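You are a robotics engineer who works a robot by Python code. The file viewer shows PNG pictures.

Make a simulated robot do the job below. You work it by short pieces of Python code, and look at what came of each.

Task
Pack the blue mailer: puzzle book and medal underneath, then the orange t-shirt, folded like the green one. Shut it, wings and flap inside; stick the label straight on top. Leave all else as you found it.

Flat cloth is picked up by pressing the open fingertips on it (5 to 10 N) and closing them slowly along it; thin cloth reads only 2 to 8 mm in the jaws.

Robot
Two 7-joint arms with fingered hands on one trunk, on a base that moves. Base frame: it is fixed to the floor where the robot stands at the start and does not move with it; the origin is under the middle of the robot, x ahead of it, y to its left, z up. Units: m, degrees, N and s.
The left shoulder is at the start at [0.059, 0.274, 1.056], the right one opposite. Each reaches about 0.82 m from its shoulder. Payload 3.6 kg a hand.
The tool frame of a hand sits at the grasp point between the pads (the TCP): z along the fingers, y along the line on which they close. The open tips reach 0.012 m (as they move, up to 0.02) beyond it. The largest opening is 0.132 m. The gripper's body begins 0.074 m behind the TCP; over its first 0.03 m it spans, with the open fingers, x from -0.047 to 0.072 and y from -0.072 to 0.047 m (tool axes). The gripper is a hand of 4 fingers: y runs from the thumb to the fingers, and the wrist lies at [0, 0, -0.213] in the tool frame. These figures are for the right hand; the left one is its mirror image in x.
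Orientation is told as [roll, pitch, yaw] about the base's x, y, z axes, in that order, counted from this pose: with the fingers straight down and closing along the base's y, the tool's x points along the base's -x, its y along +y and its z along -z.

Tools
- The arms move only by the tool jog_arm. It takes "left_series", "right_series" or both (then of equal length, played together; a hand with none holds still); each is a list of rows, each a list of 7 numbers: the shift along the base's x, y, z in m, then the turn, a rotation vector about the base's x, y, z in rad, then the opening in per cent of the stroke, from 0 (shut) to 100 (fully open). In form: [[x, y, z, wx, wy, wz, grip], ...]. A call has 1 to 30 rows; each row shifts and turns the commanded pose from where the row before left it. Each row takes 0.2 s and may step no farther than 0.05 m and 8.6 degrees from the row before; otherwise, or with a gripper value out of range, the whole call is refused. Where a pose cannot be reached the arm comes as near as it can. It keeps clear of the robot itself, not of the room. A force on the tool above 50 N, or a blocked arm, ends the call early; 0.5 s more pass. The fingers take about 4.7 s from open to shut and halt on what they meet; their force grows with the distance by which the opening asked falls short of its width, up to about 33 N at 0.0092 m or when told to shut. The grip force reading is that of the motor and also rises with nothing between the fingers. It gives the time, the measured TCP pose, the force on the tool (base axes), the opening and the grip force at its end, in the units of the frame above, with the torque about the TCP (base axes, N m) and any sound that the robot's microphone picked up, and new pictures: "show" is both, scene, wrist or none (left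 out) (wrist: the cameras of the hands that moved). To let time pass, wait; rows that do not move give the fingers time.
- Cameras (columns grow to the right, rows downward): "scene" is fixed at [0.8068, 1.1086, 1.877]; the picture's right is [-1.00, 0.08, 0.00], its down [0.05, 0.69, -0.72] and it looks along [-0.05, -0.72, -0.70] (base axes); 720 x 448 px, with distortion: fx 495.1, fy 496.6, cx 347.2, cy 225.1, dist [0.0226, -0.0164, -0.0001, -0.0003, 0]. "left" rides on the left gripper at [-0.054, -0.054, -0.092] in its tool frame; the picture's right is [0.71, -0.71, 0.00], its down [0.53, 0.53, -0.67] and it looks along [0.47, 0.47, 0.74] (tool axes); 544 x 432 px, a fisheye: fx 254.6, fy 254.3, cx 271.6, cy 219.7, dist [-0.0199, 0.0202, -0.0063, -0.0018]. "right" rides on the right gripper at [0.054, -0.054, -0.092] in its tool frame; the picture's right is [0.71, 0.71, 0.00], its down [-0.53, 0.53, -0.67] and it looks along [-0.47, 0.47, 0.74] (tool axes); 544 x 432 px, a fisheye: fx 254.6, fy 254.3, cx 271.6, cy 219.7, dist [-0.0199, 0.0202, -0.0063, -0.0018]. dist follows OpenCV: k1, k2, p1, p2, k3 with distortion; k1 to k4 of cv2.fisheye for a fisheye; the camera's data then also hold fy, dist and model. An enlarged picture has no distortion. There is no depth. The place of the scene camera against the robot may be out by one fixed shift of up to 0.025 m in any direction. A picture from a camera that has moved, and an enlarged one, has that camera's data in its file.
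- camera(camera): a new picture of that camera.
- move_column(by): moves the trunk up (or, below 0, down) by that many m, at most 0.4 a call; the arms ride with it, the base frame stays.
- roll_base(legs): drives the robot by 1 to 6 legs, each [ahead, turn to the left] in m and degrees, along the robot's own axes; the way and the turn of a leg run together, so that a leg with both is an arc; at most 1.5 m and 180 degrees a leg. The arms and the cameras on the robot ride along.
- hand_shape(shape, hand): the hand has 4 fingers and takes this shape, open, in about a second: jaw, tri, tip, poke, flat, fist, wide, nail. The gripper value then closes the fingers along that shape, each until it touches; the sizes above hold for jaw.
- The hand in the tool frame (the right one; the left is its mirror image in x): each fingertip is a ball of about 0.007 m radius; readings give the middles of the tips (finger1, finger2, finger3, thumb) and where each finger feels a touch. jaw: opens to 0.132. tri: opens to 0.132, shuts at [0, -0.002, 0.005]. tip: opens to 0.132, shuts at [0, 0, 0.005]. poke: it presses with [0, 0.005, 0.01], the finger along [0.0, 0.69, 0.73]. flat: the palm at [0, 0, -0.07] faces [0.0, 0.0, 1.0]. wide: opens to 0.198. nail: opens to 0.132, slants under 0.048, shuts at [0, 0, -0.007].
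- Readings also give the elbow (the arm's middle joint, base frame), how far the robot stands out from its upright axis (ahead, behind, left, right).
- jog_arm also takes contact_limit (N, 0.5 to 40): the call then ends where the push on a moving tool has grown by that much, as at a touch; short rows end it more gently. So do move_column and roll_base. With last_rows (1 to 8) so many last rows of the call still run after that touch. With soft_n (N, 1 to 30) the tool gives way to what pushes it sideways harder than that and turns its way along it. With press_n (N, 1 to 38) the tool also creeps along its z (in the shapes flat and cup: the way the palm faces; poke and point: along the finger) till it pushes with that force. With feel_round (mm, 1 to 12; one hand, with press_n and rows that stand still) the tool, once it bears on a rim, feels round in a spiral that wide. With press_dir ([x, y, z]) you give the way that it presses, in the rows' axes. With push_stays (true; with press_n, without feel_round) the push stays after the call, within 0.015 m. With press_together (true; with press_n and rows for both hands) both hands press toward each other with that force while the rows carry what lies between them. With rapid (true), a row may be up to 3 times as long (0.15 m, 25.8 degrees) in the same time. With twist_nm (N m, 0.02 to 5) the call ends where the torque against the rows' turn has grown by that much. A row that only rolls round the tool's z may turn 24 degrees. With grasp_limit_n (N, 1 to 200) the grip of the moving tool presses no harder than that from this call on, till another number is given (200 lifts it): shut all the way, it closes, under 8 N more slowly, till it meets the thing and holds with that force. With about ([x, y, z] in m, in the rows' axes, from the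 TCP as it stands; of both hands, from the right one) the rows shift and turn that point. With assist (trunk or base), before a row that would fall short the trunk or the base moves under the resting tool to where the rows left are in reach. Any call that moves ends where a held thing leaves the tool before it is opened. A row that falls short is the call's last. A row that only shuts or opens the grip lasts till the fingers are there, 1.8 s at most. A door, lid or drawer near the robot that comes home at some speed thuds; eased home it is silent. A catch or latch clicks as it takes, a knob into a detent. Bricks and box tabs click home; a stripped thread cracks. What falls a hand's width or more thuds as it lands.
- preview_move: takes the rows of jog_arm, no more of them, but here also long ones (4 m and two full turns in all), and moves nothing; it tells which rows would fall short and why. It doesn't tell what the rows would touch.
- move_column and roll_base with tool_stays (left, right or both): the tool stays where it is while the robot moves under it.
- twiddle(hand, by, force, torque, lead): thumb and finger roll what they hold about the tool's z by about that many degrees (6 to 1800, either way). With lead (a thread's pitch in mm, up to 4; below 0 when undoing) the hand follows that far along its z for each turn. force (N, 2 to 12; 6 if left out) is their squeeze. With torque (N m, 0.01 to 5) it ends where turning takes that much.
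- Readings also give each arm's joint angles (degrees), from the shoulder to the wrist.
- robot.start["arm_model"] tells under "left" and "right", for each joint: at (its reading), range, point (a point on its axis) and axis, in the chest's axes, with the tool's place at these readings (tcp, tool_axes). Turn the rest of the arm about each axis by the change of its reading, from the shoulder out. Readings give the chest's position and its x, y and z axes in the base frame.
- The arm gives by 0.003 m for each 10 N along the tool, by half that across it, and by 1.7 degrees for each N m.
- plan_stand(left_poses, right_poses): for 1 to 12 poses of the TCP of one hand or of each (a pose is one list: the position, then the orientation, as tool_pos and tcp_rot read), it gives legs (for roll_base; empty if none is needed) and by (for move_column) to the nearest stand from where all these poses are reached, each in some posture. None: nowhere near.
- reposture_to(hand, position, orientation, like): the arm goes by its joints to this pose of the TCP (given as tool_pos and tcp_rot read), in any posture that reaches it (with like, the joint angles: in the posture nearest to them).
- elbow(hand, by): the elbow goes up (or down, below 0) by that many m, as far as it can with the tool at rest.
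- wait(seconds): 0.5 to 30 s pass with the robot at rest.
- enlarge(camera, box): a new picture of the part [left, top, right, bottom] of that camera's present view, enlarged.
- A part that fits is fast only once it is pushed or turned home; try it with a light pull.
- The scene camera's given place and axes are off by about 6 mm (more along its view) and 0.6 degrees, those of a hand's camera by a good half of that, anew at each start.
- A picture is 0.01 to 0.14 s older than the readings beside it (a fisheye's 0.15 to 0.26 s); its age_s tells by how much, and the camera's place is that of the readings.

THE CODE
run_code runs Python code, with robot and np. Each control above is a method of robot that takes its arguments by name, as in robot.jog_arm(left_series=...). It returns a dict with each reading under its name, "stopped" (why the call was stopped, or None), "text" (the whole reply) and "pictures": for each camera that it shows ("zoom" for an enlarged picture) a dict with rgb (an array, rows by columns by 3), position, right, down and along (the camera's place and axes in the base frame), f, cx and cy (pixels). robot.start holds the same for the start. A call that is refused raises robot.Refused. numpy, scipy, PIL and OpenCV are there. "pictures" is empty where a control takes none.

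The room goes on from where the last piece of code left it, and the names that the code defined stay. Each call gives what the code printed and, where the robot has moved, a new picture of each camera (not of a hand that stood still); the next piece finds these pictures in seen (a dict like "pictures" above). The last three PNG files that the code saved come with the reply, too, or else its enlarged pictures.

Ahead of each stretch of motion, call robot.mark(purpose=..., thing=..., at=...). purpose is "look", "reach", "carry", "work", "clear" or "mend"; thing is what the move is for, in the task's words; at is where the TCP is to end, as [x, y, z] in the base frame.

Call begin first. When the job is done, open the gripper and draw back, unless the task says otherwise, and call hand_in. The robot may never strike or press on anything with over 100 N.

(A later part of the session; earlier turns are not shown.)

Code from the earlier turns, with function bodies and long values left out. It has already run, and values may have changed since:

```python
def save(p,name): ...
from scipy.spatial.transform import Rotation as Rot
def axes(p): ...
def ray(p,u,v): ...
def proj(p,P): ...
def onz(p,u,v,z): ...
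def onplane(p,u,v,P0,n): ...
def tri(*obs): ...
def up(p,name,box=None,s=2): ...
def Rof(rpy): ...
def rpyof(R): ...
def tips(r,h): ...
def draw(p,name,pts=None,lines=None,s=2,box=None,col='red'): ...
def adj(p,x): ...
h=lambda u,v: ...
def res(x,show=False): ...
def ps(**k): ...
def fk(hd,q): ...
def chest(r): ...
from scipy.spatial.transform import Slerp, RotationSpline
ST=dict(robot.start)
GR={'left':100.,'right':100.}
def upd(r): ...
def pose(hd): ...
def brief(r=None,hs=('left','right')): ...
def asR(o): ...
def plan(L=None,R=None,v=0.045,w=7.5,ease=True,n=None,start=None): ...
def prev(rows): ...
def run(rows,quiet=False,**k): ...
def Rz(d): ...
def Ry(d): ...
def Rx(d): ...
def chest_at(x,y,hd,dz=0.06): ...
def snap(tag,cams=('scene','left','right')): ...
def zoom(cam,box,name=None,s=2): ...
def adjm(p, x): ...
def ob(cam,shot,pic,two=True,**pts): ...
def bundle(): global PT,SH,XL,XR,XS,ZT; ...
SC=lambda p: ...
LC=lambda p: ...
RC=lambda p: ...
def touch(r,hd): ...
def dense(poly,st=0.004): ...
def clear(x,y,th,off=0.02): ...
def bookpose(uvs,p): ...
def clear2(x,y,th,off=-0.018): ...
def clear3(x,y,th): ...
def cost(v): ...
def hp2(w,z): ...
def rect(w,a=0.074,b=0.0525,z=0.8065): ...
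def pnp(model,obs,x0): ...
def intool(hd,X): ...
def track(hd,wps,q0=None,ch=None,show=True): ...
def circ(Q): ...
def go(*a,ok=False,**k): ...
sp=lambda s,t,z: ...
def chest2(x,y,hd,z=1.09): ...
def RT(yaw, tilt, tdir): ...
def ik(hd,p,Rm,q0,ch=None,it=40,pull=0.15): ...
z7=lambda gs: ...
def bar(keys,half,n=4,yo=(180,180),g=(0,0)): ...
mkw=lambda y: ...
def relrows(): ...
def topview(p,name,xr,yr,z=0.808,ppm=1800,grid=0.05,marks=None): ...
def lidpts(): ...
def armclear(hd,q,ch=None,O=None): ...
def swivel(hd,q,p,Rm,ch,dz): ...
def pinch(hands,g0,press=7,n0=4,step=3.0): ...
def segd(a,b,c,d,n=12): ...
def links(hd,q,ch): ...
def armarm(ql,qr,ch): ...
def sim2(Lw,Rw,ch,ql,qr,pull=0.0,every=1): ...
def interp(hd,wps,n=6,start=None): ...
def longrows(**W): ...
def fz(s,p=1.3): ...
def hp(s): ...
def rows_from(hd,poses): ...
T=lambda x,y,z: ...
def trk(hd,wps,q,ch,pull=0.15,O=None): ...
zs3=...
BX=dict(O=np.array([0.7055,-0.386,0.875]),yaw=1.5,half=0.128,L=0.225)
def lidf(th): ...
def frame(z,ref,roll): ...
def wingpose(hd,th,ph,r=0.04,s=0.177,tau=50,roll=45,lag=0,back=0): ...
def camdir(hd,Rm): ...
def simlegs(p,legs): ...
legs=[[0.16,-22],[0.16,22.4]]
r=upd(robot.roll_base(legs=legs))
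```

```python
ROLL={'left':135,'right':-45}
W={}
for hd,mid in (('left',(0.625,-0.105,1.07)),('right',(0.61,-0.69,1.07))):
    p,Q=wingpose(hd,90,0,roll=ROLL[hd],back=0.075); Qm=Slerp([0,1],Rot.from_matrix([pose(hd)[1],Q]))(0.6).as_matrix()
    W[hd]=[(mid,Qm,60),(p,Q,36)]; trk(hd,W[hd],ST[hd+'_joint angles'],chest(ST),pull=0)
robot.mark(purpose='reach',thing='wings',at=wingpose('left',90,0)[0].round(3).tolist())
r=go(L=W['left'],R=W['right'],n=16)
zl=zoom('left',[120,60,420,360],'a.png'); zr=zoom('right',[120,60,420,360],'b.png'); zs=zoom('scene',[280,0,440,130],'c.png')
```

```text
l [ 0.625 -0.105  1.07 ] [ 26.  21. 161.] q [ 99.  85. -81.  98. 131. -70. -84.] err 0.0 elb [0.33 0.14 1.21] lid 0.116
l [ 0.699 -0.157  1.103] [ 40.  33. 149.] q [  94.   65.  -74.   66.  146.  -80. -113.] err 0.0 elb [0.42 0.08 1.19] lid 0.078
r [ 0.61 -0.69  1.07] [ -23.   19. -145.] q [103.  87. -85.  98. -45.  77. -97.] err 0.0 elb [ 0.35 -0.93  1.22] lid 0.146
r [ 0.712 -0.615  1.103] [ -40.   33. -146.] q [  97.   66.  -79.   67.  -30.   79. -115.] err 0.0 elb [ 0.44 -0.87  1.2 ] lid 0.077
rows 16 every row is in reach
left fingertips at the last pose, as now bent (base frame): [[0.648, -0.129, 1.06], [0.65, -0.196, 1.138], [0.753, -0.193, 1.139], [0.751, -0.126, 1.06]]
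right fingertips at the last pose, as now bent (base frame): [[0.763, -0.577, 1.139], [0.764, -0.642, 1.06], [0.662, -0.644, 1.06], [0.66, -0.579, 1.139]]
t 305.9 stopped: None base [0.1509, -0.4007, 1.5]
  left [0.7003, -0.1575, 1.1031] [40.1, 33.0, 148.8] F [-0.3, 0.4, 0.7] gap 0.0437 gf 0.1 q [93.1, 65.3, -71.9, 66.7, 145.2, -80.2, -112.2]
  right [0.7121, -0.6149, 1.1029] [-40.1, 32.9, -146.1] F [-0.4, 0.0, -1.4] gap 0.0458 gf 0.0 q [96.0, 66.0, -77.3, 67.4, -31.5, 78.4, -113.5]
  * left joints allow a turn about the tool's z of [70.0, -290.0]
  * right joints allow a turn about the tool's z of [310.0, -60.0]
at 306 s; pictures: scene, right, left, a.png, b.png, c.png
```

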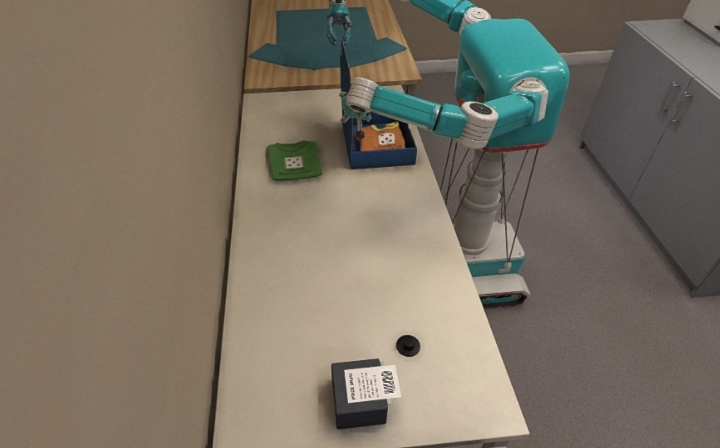

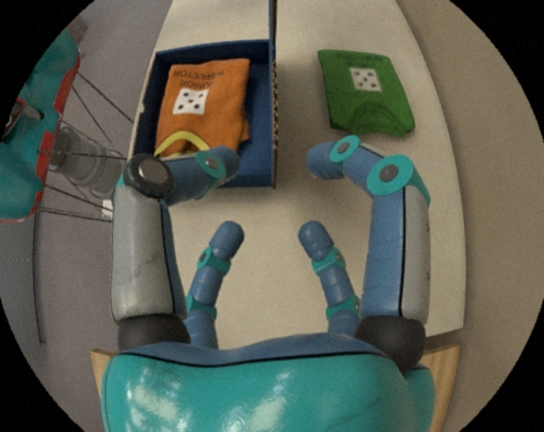

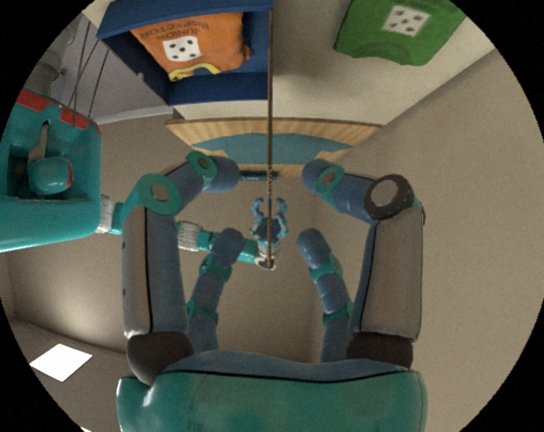

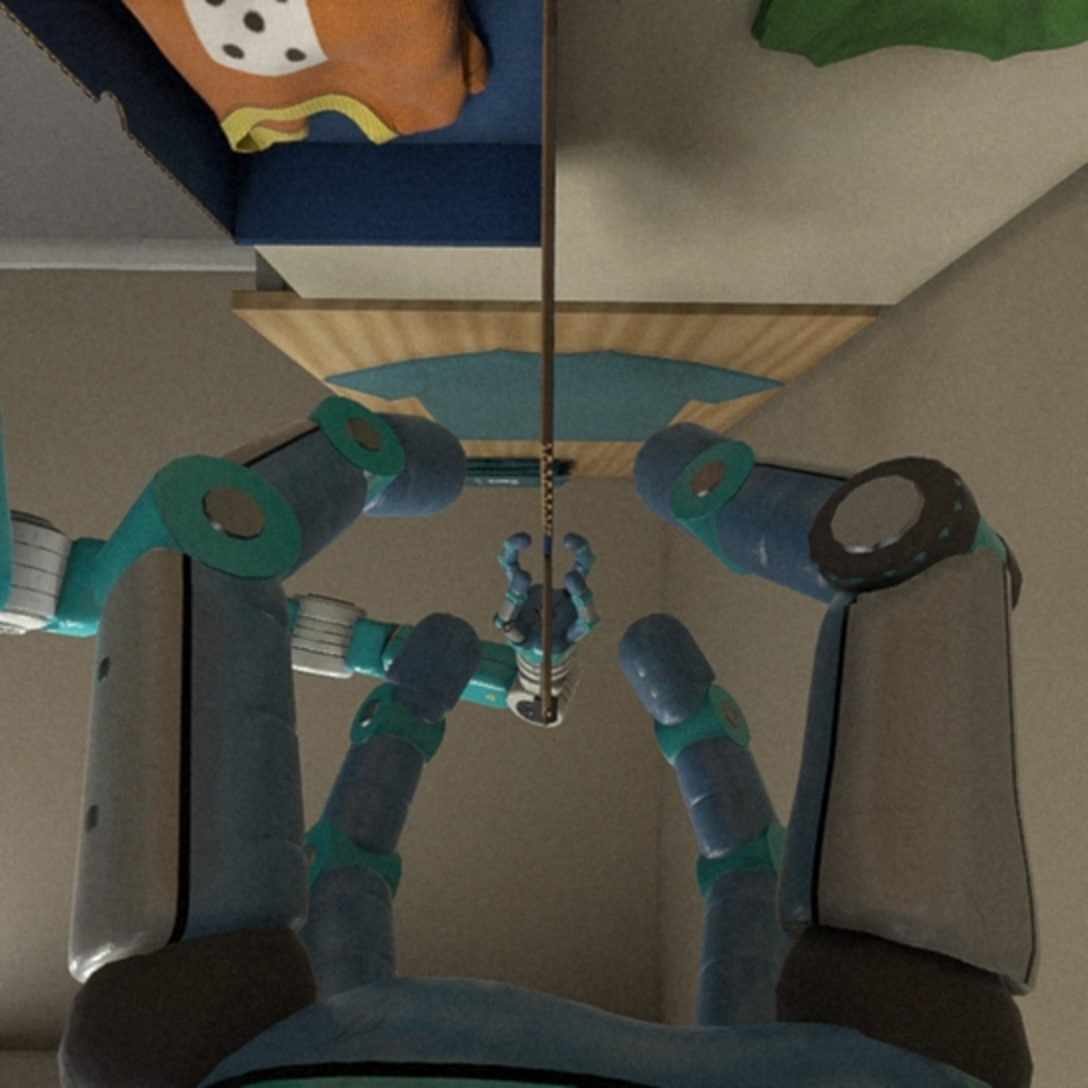

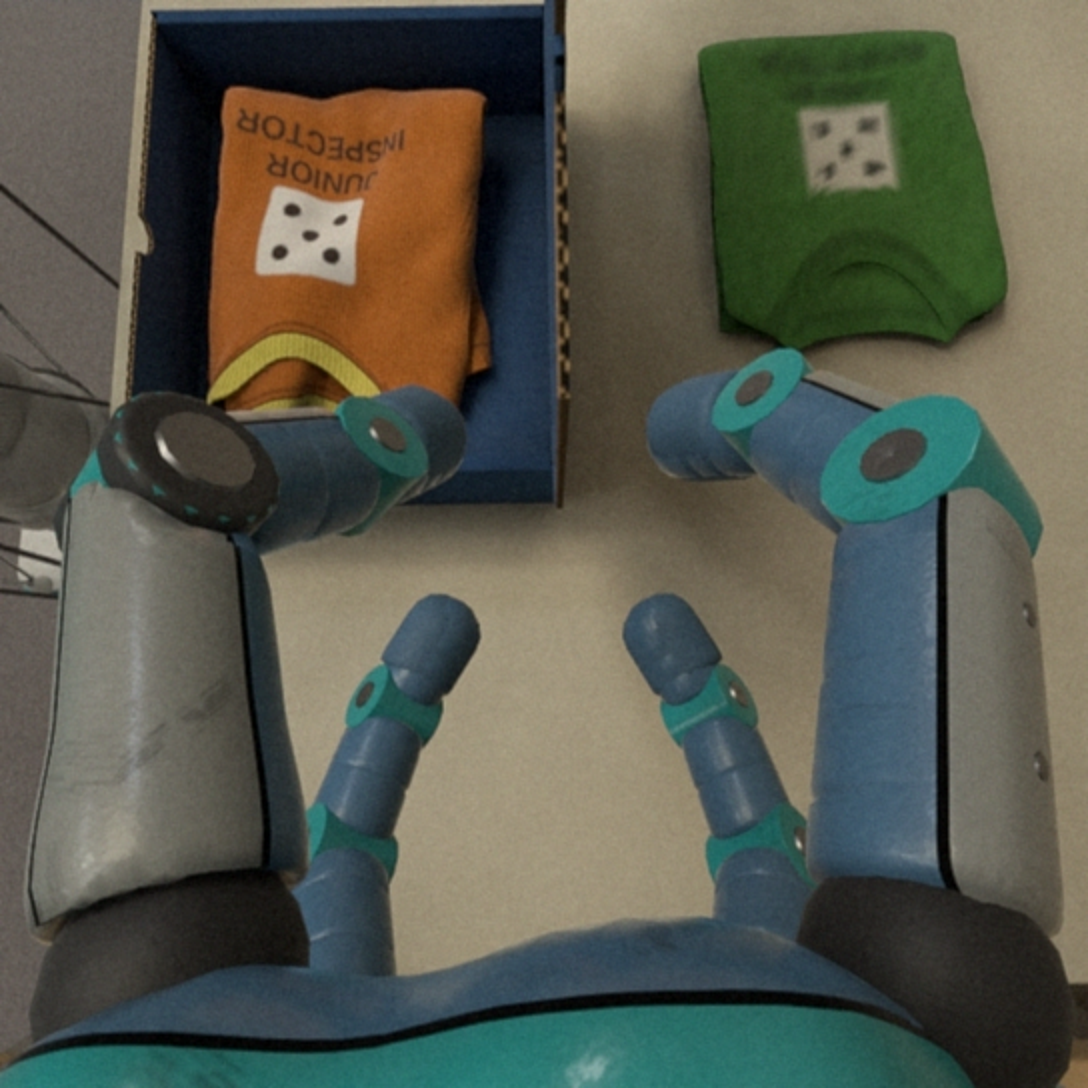

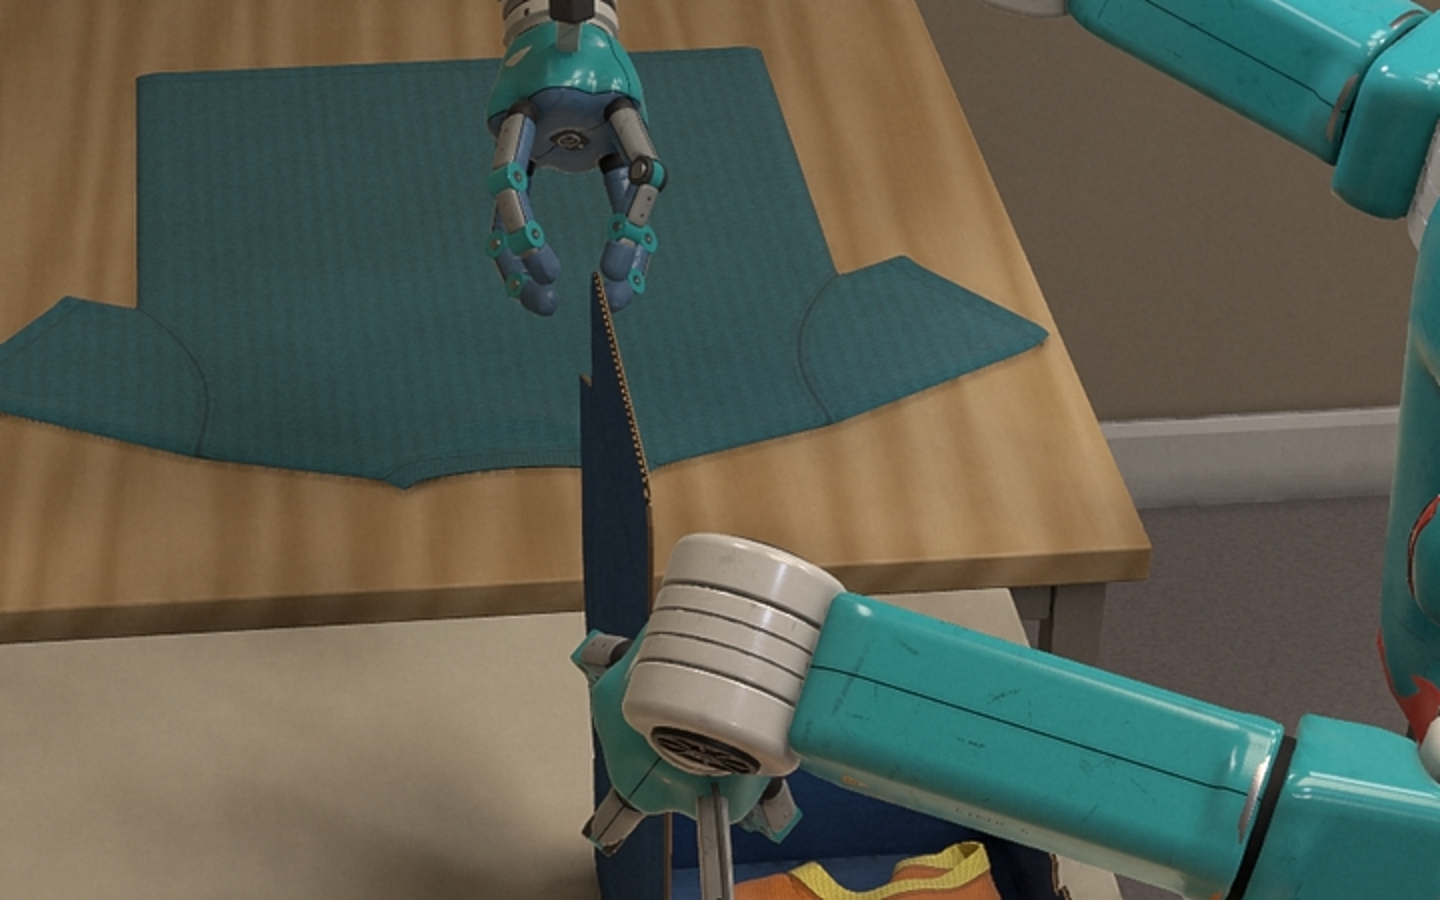

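```python
A=LC(zl);Bz=RC(zr);S=SC(zs)
zr2=zoom('right',[222,0,322,100],'a.png'); zr3=zoom('right',[222,95,322,195],'b.png')
print('L rays'); 
for nm,uv in [('wing corner',(548,445)),('wing inner top',(547,535)),('lid top',(547,553)),('flap top',(547,716))]:
    o,d=ray(A,*h(*uv)); print(nm,[(o+d*(y-o[1])/d[1]).round(4).tolist() for y in (-0.2,-0.257,-0.27)])
print('R wing corner',tri((Bz,*h(563,400)),(S,*h(583,375))))
print('flap left top',tri((A,*h(547,716)),(S,*h(648,497))))
# left wing corner from the earlier scene picture
Bs=SC(zs3); print('L wing corner',tri((A,*h(548,445)),(Bs,*h(472,308))),'inner',tri((A,*h(547,535)),(Bs,*h(453,172))),'lidtop',tri((A,*h(547,553)),(Bs,*h(452,147))))
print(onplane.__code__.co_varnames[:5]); 
u,n,e=lidf(90)
for uv in [(596,272),(583,375)]:
    o,d=ray(S,*h(*uv)); print([(o+d*(y-o[1])/d[1]).round(4).tolist() for y in (-0.5,-0.513,-0.572)])
```

```text
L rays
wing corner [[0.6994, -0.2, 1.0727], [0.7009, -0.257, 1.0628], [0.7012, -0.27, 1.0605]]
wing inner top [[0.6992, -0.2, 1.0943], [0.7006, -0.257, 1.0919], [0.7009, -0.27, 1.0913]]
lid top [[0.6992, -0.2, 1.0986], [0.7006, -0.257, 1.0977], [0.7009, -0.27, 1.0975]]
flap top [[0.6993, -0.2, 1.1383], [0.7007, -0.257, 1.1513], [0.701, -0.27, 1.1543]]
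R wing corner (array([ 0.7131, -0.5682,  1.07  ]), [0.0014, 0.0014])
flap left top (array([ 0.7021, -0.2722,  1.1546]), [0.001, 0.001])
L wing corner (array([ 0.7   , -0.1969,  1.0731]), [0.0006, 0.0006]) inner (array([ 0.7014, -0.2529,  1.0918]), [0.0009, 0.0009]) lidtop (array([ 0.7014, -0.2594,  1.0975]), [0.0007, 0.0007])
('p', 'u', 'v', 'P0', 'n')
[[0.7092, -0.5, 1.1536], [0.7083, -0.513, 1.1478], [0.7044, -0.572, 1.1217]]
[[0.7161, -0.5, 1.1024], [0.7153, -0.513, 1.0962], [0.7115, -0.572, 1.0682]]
at 306 s; pictures: a.png, b.png
```

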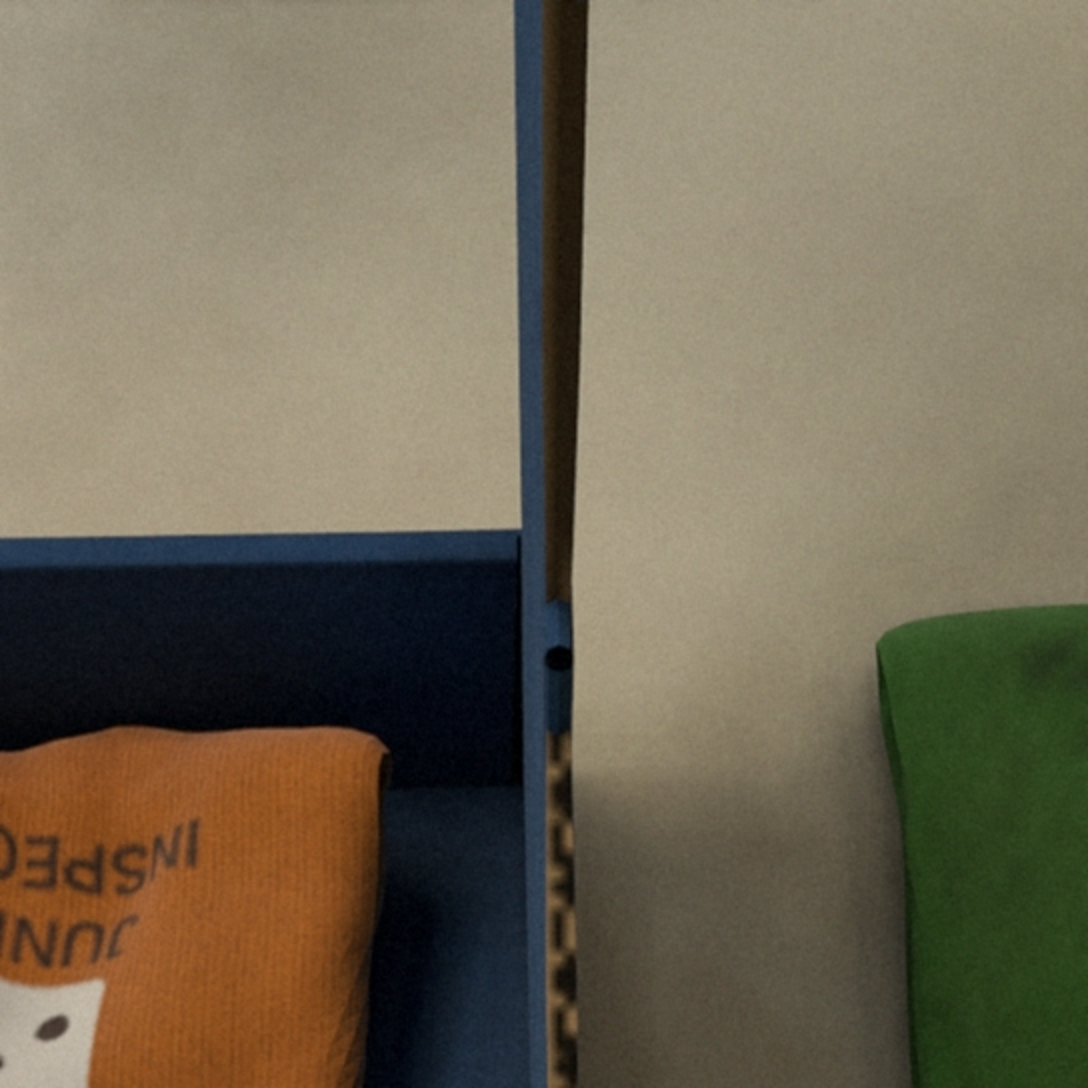

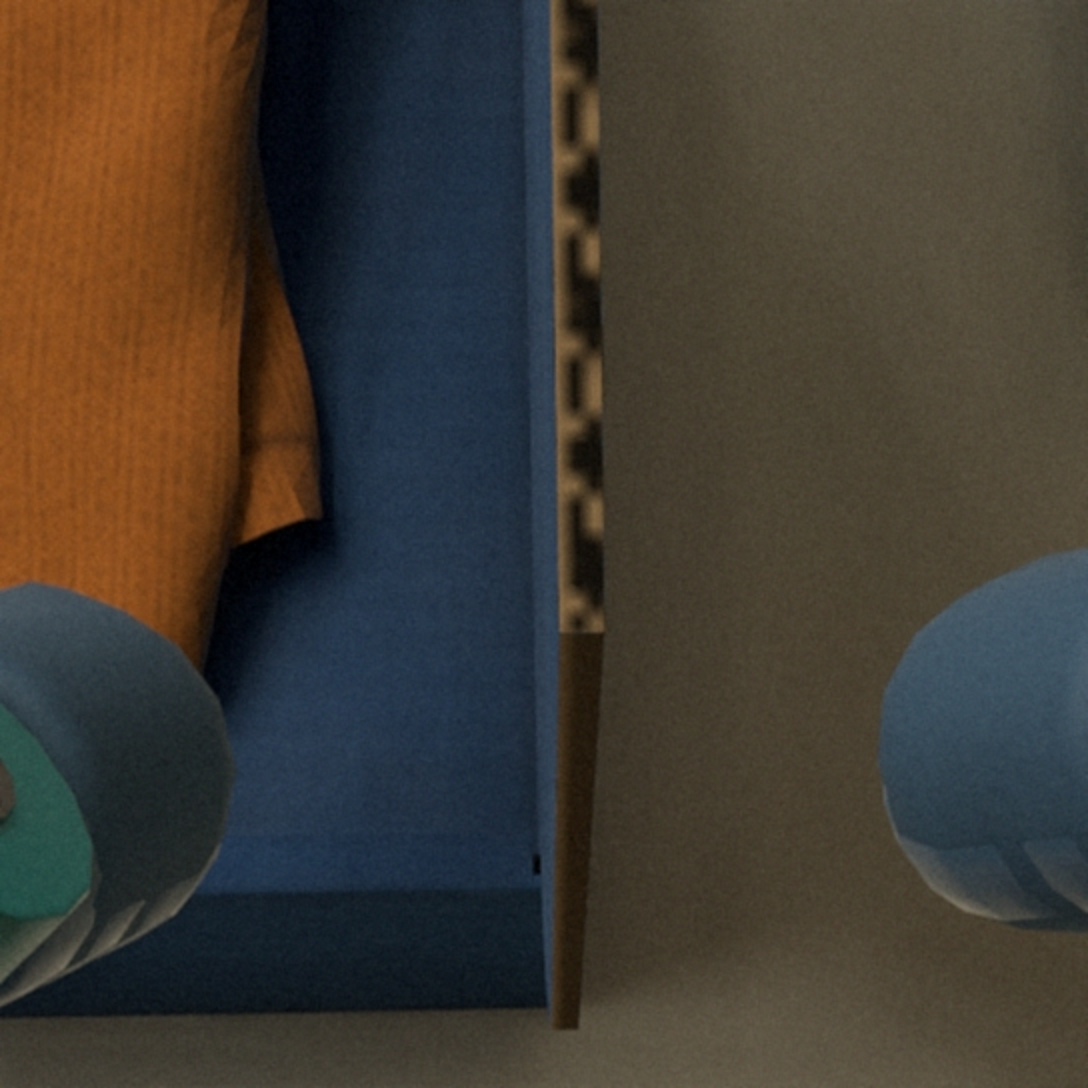

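```python
BX['O']=np.array([0.7055,-0.383,0.874]); BX['half']=0.1275
OFF={'left':np.array([-0.0005,0,0]),'right':np.array([0.002,0,0])}
def wp_(hd,th,ph,g,**k):
    p,Q=wingpose(hd,th,ph,roll=ROLL[hd],**k); return (p+OFF[hd],Q,g)
r=go(L=[wp_('left',90,0,20,s=0.178)],R=[wp_('right',90,0,20,s=0.177)],v=0.016)
robot.mark(purpose='work',thing='wings',at=wp_('left',90,120,0)[0].round(3).tolist())
r=run({'left_series':z7([0]),'right_series':z7([0])},grasp_limit_n=8)
for hd in('left','right'): print(r[hd+'_fingertips'])
```

```text
rows 7 every row is in reach
left fingertips at the last pose, as now bent (base frame): [[0.682, -0.203, 1.038], [0.682, -0.227, 1.066], [0.719, -0.226, 1.066], [0.719, -0.201, 1.038]]
right fingertips at the last pose, as now bent (base frame): [[0.73, -0.539, 1.066], [0.73, -0.563, 1.039], [0.694, -0.564, 1.038], [0.693, -0.54, 1.067]]
t 307.8 stopped: None base [0.151, -0.4007, 1.5]
  left [0.701, -0.2112, 1.0553] [40.4, 32.5, 149.0] F [-0.3, 0.3, 0.8] gap 0.0266 gf 0.1 q [89.4, 61.7, -71.8, 73.8, 142.1, -70.5, -108.9]
  right [0.7123, -0.5546, 1.0544] [-40.2, 32.7, -145.8] F [-0.7, -0.3, -1.4] gap 0.0245 gf 0.1 q [94.0, 61.4, -79.8, 73.7, -32.8, 67.5, -111.8]
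  * left joints allow a turn about the tool's z of [70.0, -290.0]
  * right joints allow a turn about the tool's z of [320.0, -70.0]
t 310.1 stopped: None base [0.151, -0.4007, 1.5]
  left [0.7011, -0.2114, 1.0553] [40.5, 32.5, 149.0] F [-0.3, -1.6, 0.9] gap 0.0053 gf 7.7 q [89.4, 61.6, -71.8, 73.9, 142.1, -70.4, -108.9]
  right [0.7124, -0.5539, 1.0545] [-40.2, 32.7, -145.8] F [-1.0, 1.3, -1.5] gap 0.0063 gf 7.6 q [94.0, 61.4, -79.7, 73.7, -32.8, 67.5, -111.7]
  * left_mean force [-0.57, -0.4, 0.88]
  * left_touch [[-0.0052, -0.0037, 0.0043], [0.0033, 0.0057, 0.0047], [0.0053, 0.0023, 0.0053], [-0.0022, -0.0049, 0.006]]
  * right_mean force [-0.67, 0.13, -1.33]
  * right_touch [[0.005, -0.0027, 0.0054], [-0.0039, 0.0058, 0.0049], [-0.0051, 0.0017, 0.0053], [0.0018, -0.0052, 0.0039]]
  * left joints allow a turn about the tool's z of [70.0, -290.0]
  * right joints allow a turn about the tool's z of [320.0, -70.0]
[[-0.0077, -0.0001, 0.0054], [0.0, 0.0092, 0.0055], [0.0077, 0.0002, 0.005], [0.0004, -0.0079, 0.0051]]
[[0.0089, -0.0005, 0.0057], [0.0003, 0.0089, 0.0051], [-0.0078, -0.0005, 0.0041], [0.0, -0.0077, 0.004]]
at 310 s; pictures: scene, right, left
```

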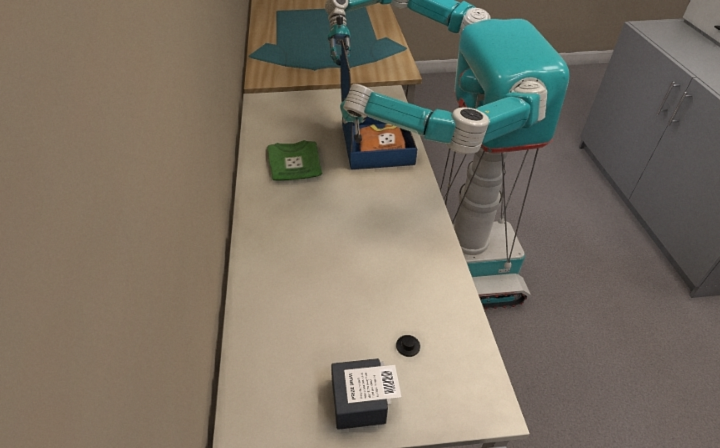

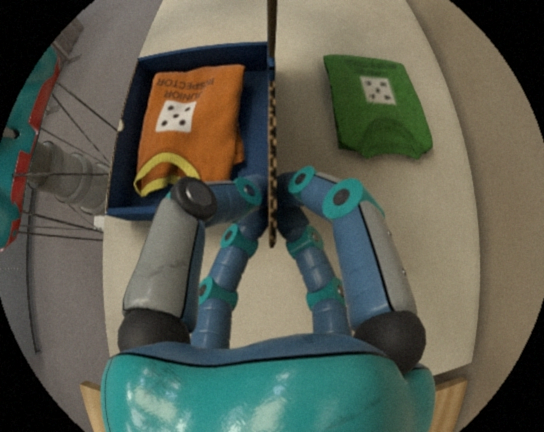

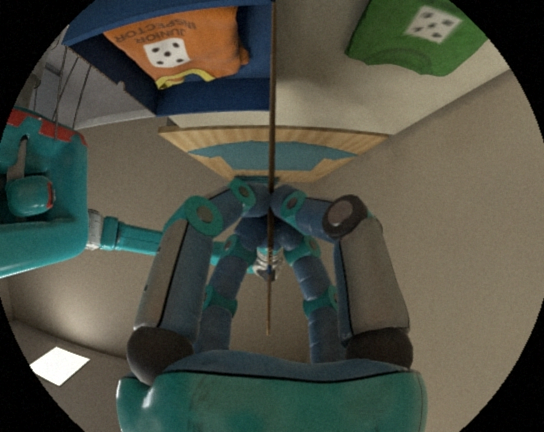

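```python
SS={'left':0.178,'right':0.177}
lagf=lambda a:max(0,a-70)*0.3
phs=[3,8]+list(np.arange(15,91,7.5))
rows={hd+'_series':rows_from(hd,[wp_(hd,90,a,0,s=SS[hd],lag=lagf(a)) for a in phs]) for hd in('left','right')}
full={hd+'_series':rows_from(hd,[wp_(hd,90,a,0,s=SS[hd],lag=lagf(a)) for a in phs+[98,106,114,122,128]]) for hd in('left','right')}
t=robot.preview_move(**full)['text']; print(t)
if t.startswith('every'):
    r=run(rows,contact_limit=8)
    for hd in('left','right'): print(r[hd+'_moment'],r[hd+'_fingertips'])
    zs=zoom('scene',[300,20,440,170],'c.png')
```

```text
every row is in reach
left fingertips at the last pose, as now bent (base frame): [[0.668, -0.288, 1.047], [0.676, -0.285, 1.056], [0.671, -0.274, 1.056], [0.664, -0.277, 1.047]]
right fingertips at the last pose, as now bent (base frame): [[0.68, -0.494, 1.056], [0.673, -0.492, 1.046], [0.677, -0.48, 1.047], [0.683, -0.482, 1.056]]
t 313.7 stopped: None base [0.1509, -0.4007, 1.5]
  left [0.6554, -0.2557, 1.0564] [40.0, 32.9, -127.5] F [-1.4, 2.8, 2.0] gap 0.0038 gf 7.8 q [121.3, 59.3, -99.8, 124.7, 61.1, -65.0, 51.6]
  right [0.6655, -0.5145, 1.0549] [-40.2, 32.5, 130.7] F [0.4, -4.4, -1.4] gap 0.0059 gf 7.7 q [130.4, 56.0, -111.0, 123.5, -117.8, 57.1, 56.5]
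  * left_touch [[-0.0053, -0.0024, 0.0047], [0.0021, 0.0047, 0.0064], [0.0059, 0.0024, 0.0054], [-0.0015, -0.0053, 0.0062]]
  * right_touch [[0.0051, -0.0027, 0.0035], [-0.0036, 0.0058, 0.0036], [-0.004, 0.0023, 0.0048], [0.0018, -0.0054, 0.0039]]
  * left joints allow a turn about the tool's z of [250.0, -160.0]
  * right joints allow a turn about the tool's z of [160.0, -250.0]
[0.01, -0.02, 0.01] [[-0.0077, -0.0001, 0.0054], [-0.0001, 0.0078, 0.0049], [0.0077, 0.0002, 0.005], [0.0004, -0.0079, 0.0051]]
[0.05, -0.1, 0.0] [[0.0089, -0.0005, 0.0057], [0.0003, 0.0089, 0.0051], [-0.0058, 0.0001, 0.0048], [0.0, -0.0077, 0.004]]
at 314 s; pictures: scene, right, left, c.png
```

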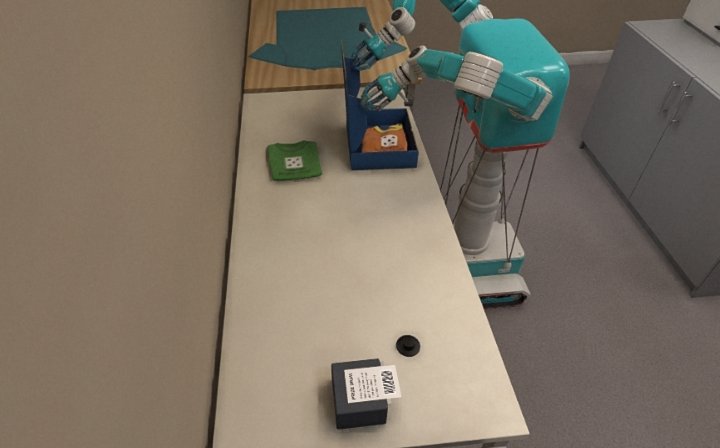

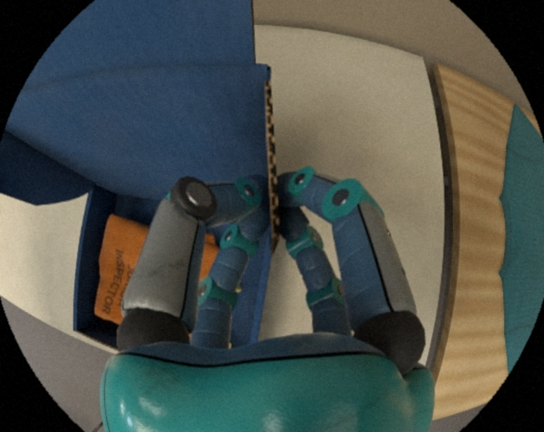

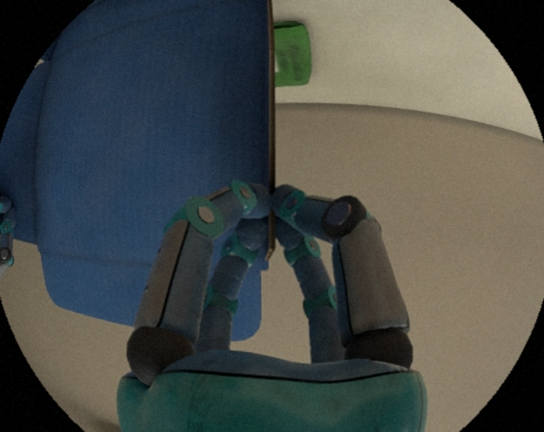

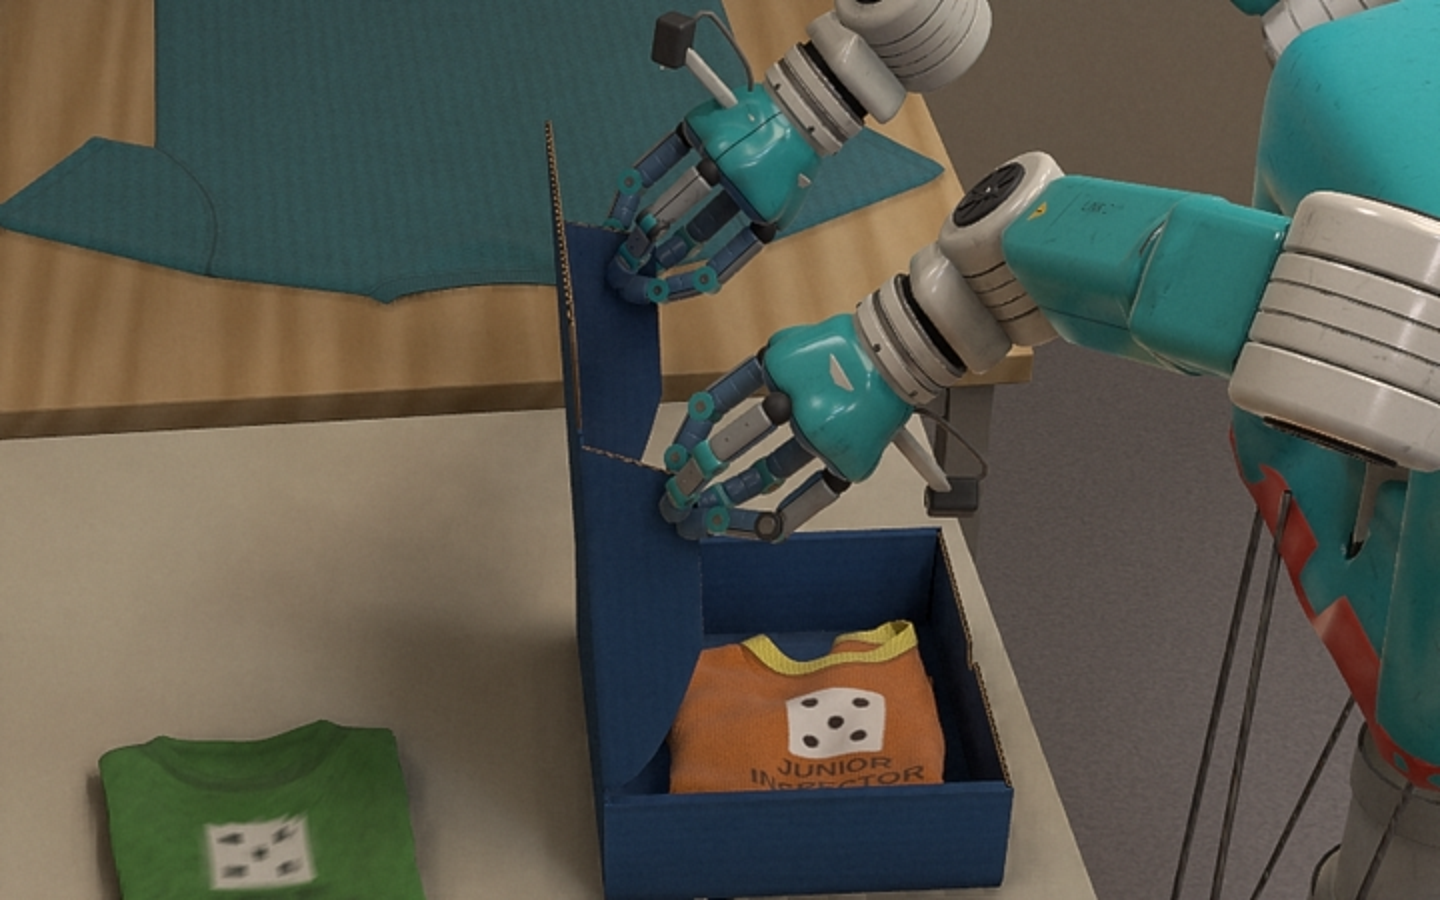

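```python
rows={hd+'_series':rows_from(hd,[wp_(hd,90,a,0,s=SS[hd],lag=lagf(a)) for a in [94,101,108,115,121,126,128]]) for hd in('left','right')}
r=run(rows,contact_limit=8)
for hd in('left','right'): print(r[hd+'_moment'],r[hd+'_fingertips'])
zs=zoom('scene',[300,20,440,170],'c.png')
```

```text
t 315.8 stopped: None base [0.151, -0.4007, 1.5]
  left [0.6684, -0.2821, 1.0559] [40.4, 32.7, -100.3] F [-1.1, 3.4, 3.7] gap 0.0042 gf 7.7 q [124.5, 39.9, -99.7, 108.7, 72.1, -84.8, 70.9]
  right [0.6763, -0.4856, 1.054] [-40.0, 33.1, 103.2] F [0.7, -5.5, -1.3] gap 0.0056 gf 7.5 q [132.1, 35.9, -108.8, 106.4, -102.3, 77.1, 72.8]
  * left_touch [[-0.0057, -0.0016, 0.0052], [0.0016, 0.0048, 0.0049], [0.0048, 0.0024, 0.0063], [-0.0016, -0.0055, 0.0048]]
  * right_touch [[0.0056, -0.0032, 0.0063], [-0.0031, 0.0046, 0.0054], [-0.0045, 0.0018, 0.0048], [0.0022, -0.0037, 0.0034]]
  * left joints allow a turn about the tool's z of [240.0, -120.0]
  * right joints allow a turn about the tool's z of [100.0, -240.0]
[0.0, -0.04, 0.06] [[-0.0077, -0.0001, 0.0054], [-0.0001, 0.0078, 0.0049], [0.0077, 0.0002, 0.005], [0.0004, -0.0079, 0.0051]]
[0.08, 0.04, -0.04] [[0.0089, -0.0005, 0.0057], [-0.0003, 0.0081, 0.0052], [-0.0081, 0.0002, 0.0043], [0.0, -0.0077, 0.004]]
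at 316 s; pictures: scene, right, left, c.png
```

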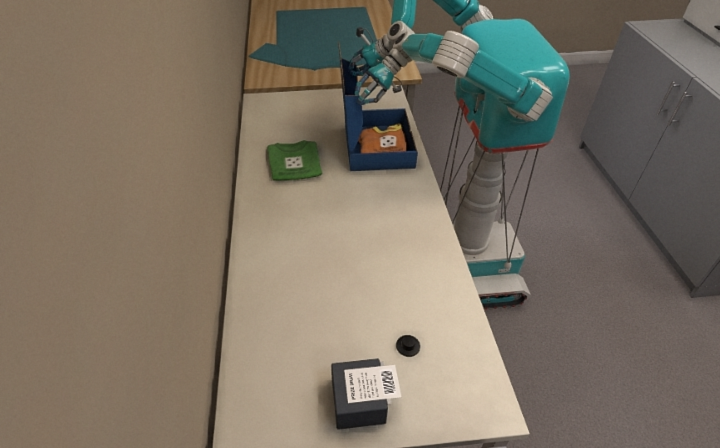

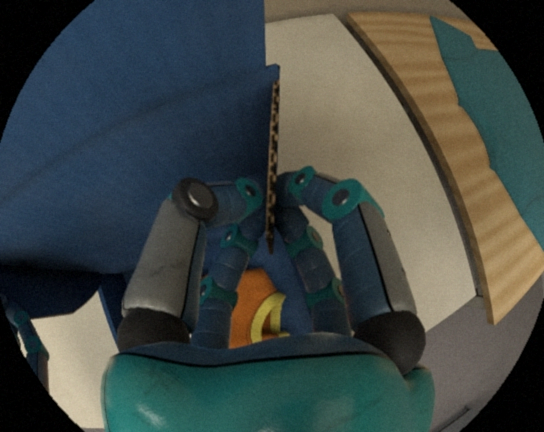

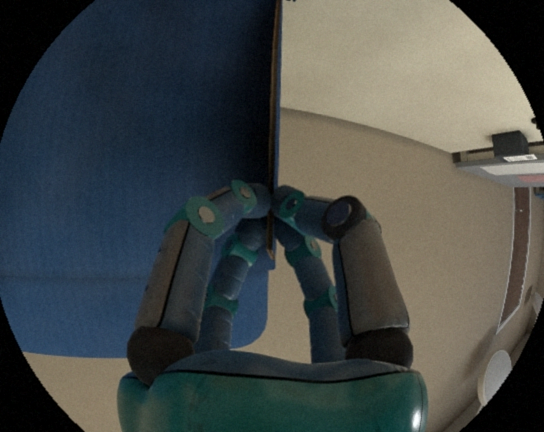

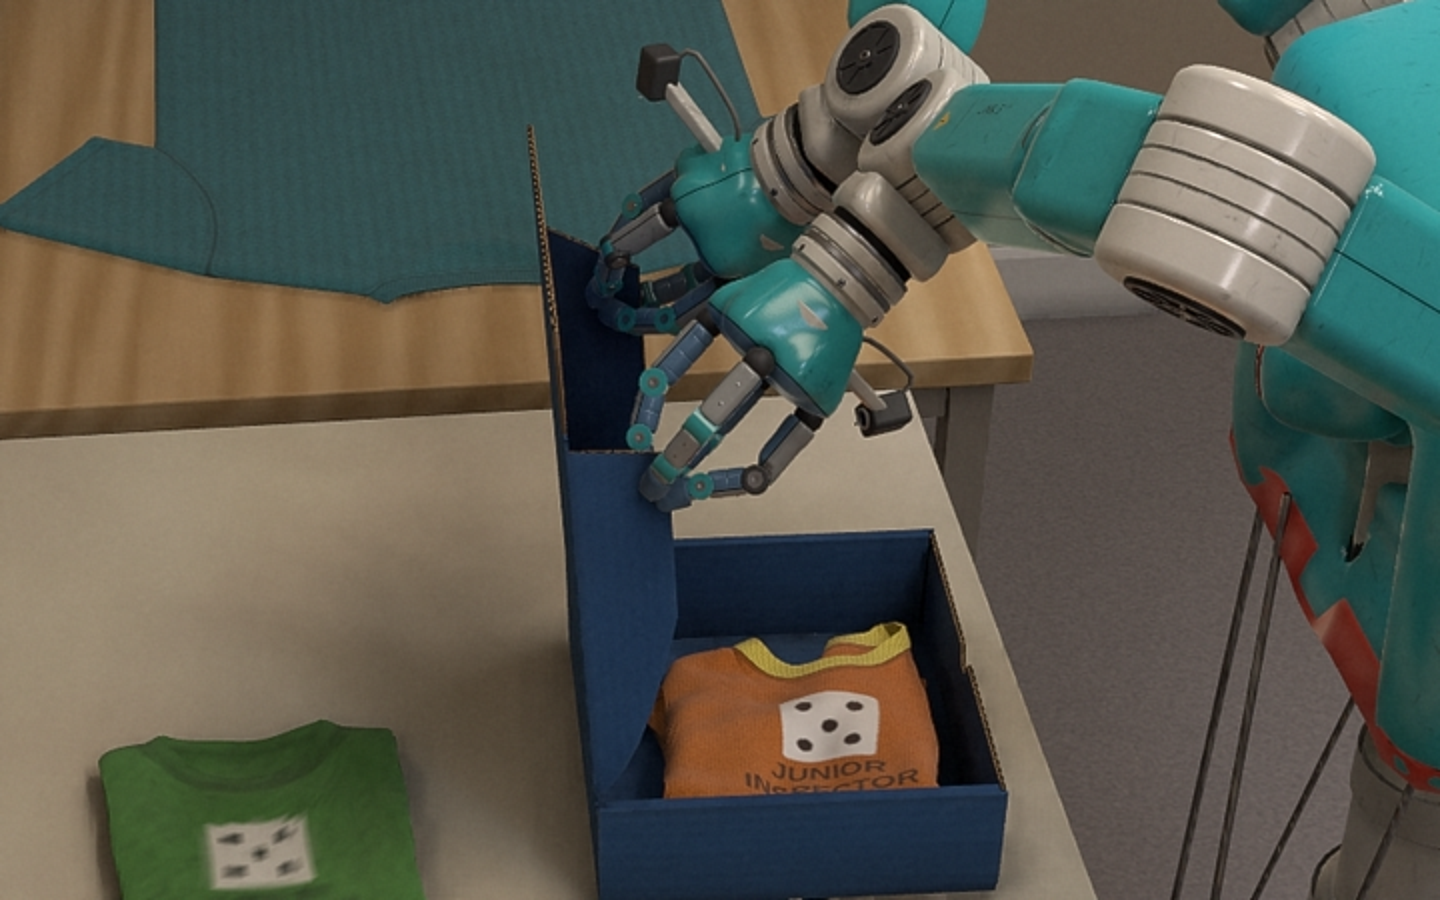

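```python
robot.mark(purpose='clear',thing='wings',at=ST['left_tool_pos'])
gs=list(np.arange(6,46,4.2))+[46]
r=run({'left_series':z7(gs),'right_series':z7(gs)})
for hd in('left','right'): print(r[hd+'_moment'],r[hd+'_fingertips'])
zs=zoom('scene',[300,20,440,170],'c.png')
```

```text
t 320.3 stopped: None base [0.151, -0.4007, 1.5]
  left [0.669, -0.2828, 1.0533] [40.0, 32.8, -100.6] F [-0.8, 0.8, -0.8] gap 0.0605 gf 0.1 q [124.2, 39.6, -99.6, 108.5, 72.1, -84.9, 70.8]
  right [0.6765, -0.484, 1.054] [-39.9, 33.0, 103.3] F [1.0, -1.7, -0.9] gap 0.0612 gf 0.0 q [132.0, 35.8, -108.5, 106.3, -102.3, 77.2, 72.7]
  * left_mean force [-0.87, 1.26, -0.39]
  * left_touch [None, None, [0.0352, 0.0018, 0.0034], None]
  * right_mean force [0.84, -2.43, -0.31]
  * right_touch [[0.0339, -0.0024, 0.0027], None, None, None]
  * left joints allow a turn about the tool's z of [240.0, -120.0]
  * right joints allow a turn about the tool's z of [100.0, -240.0]
[0.04, -0.09, 0.08] [[-0.0368, 0.0007, 0.0049], [-0.0002, 0.0378, 0.0049], [0.0393, 0.0004, 0.0059], [-0.0004, -0.0365, 0.005]]
[0.11, 0.05, -0.01] [[0.0396, -0.0005, 0.0062], [0.0008, 0.038, 0.0058], [-0.0368, 0.0003, 0.0049], [0.0001, -0.0368, 0.0055]]
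at 320 s; pictures: scene, right, left, c.png
```

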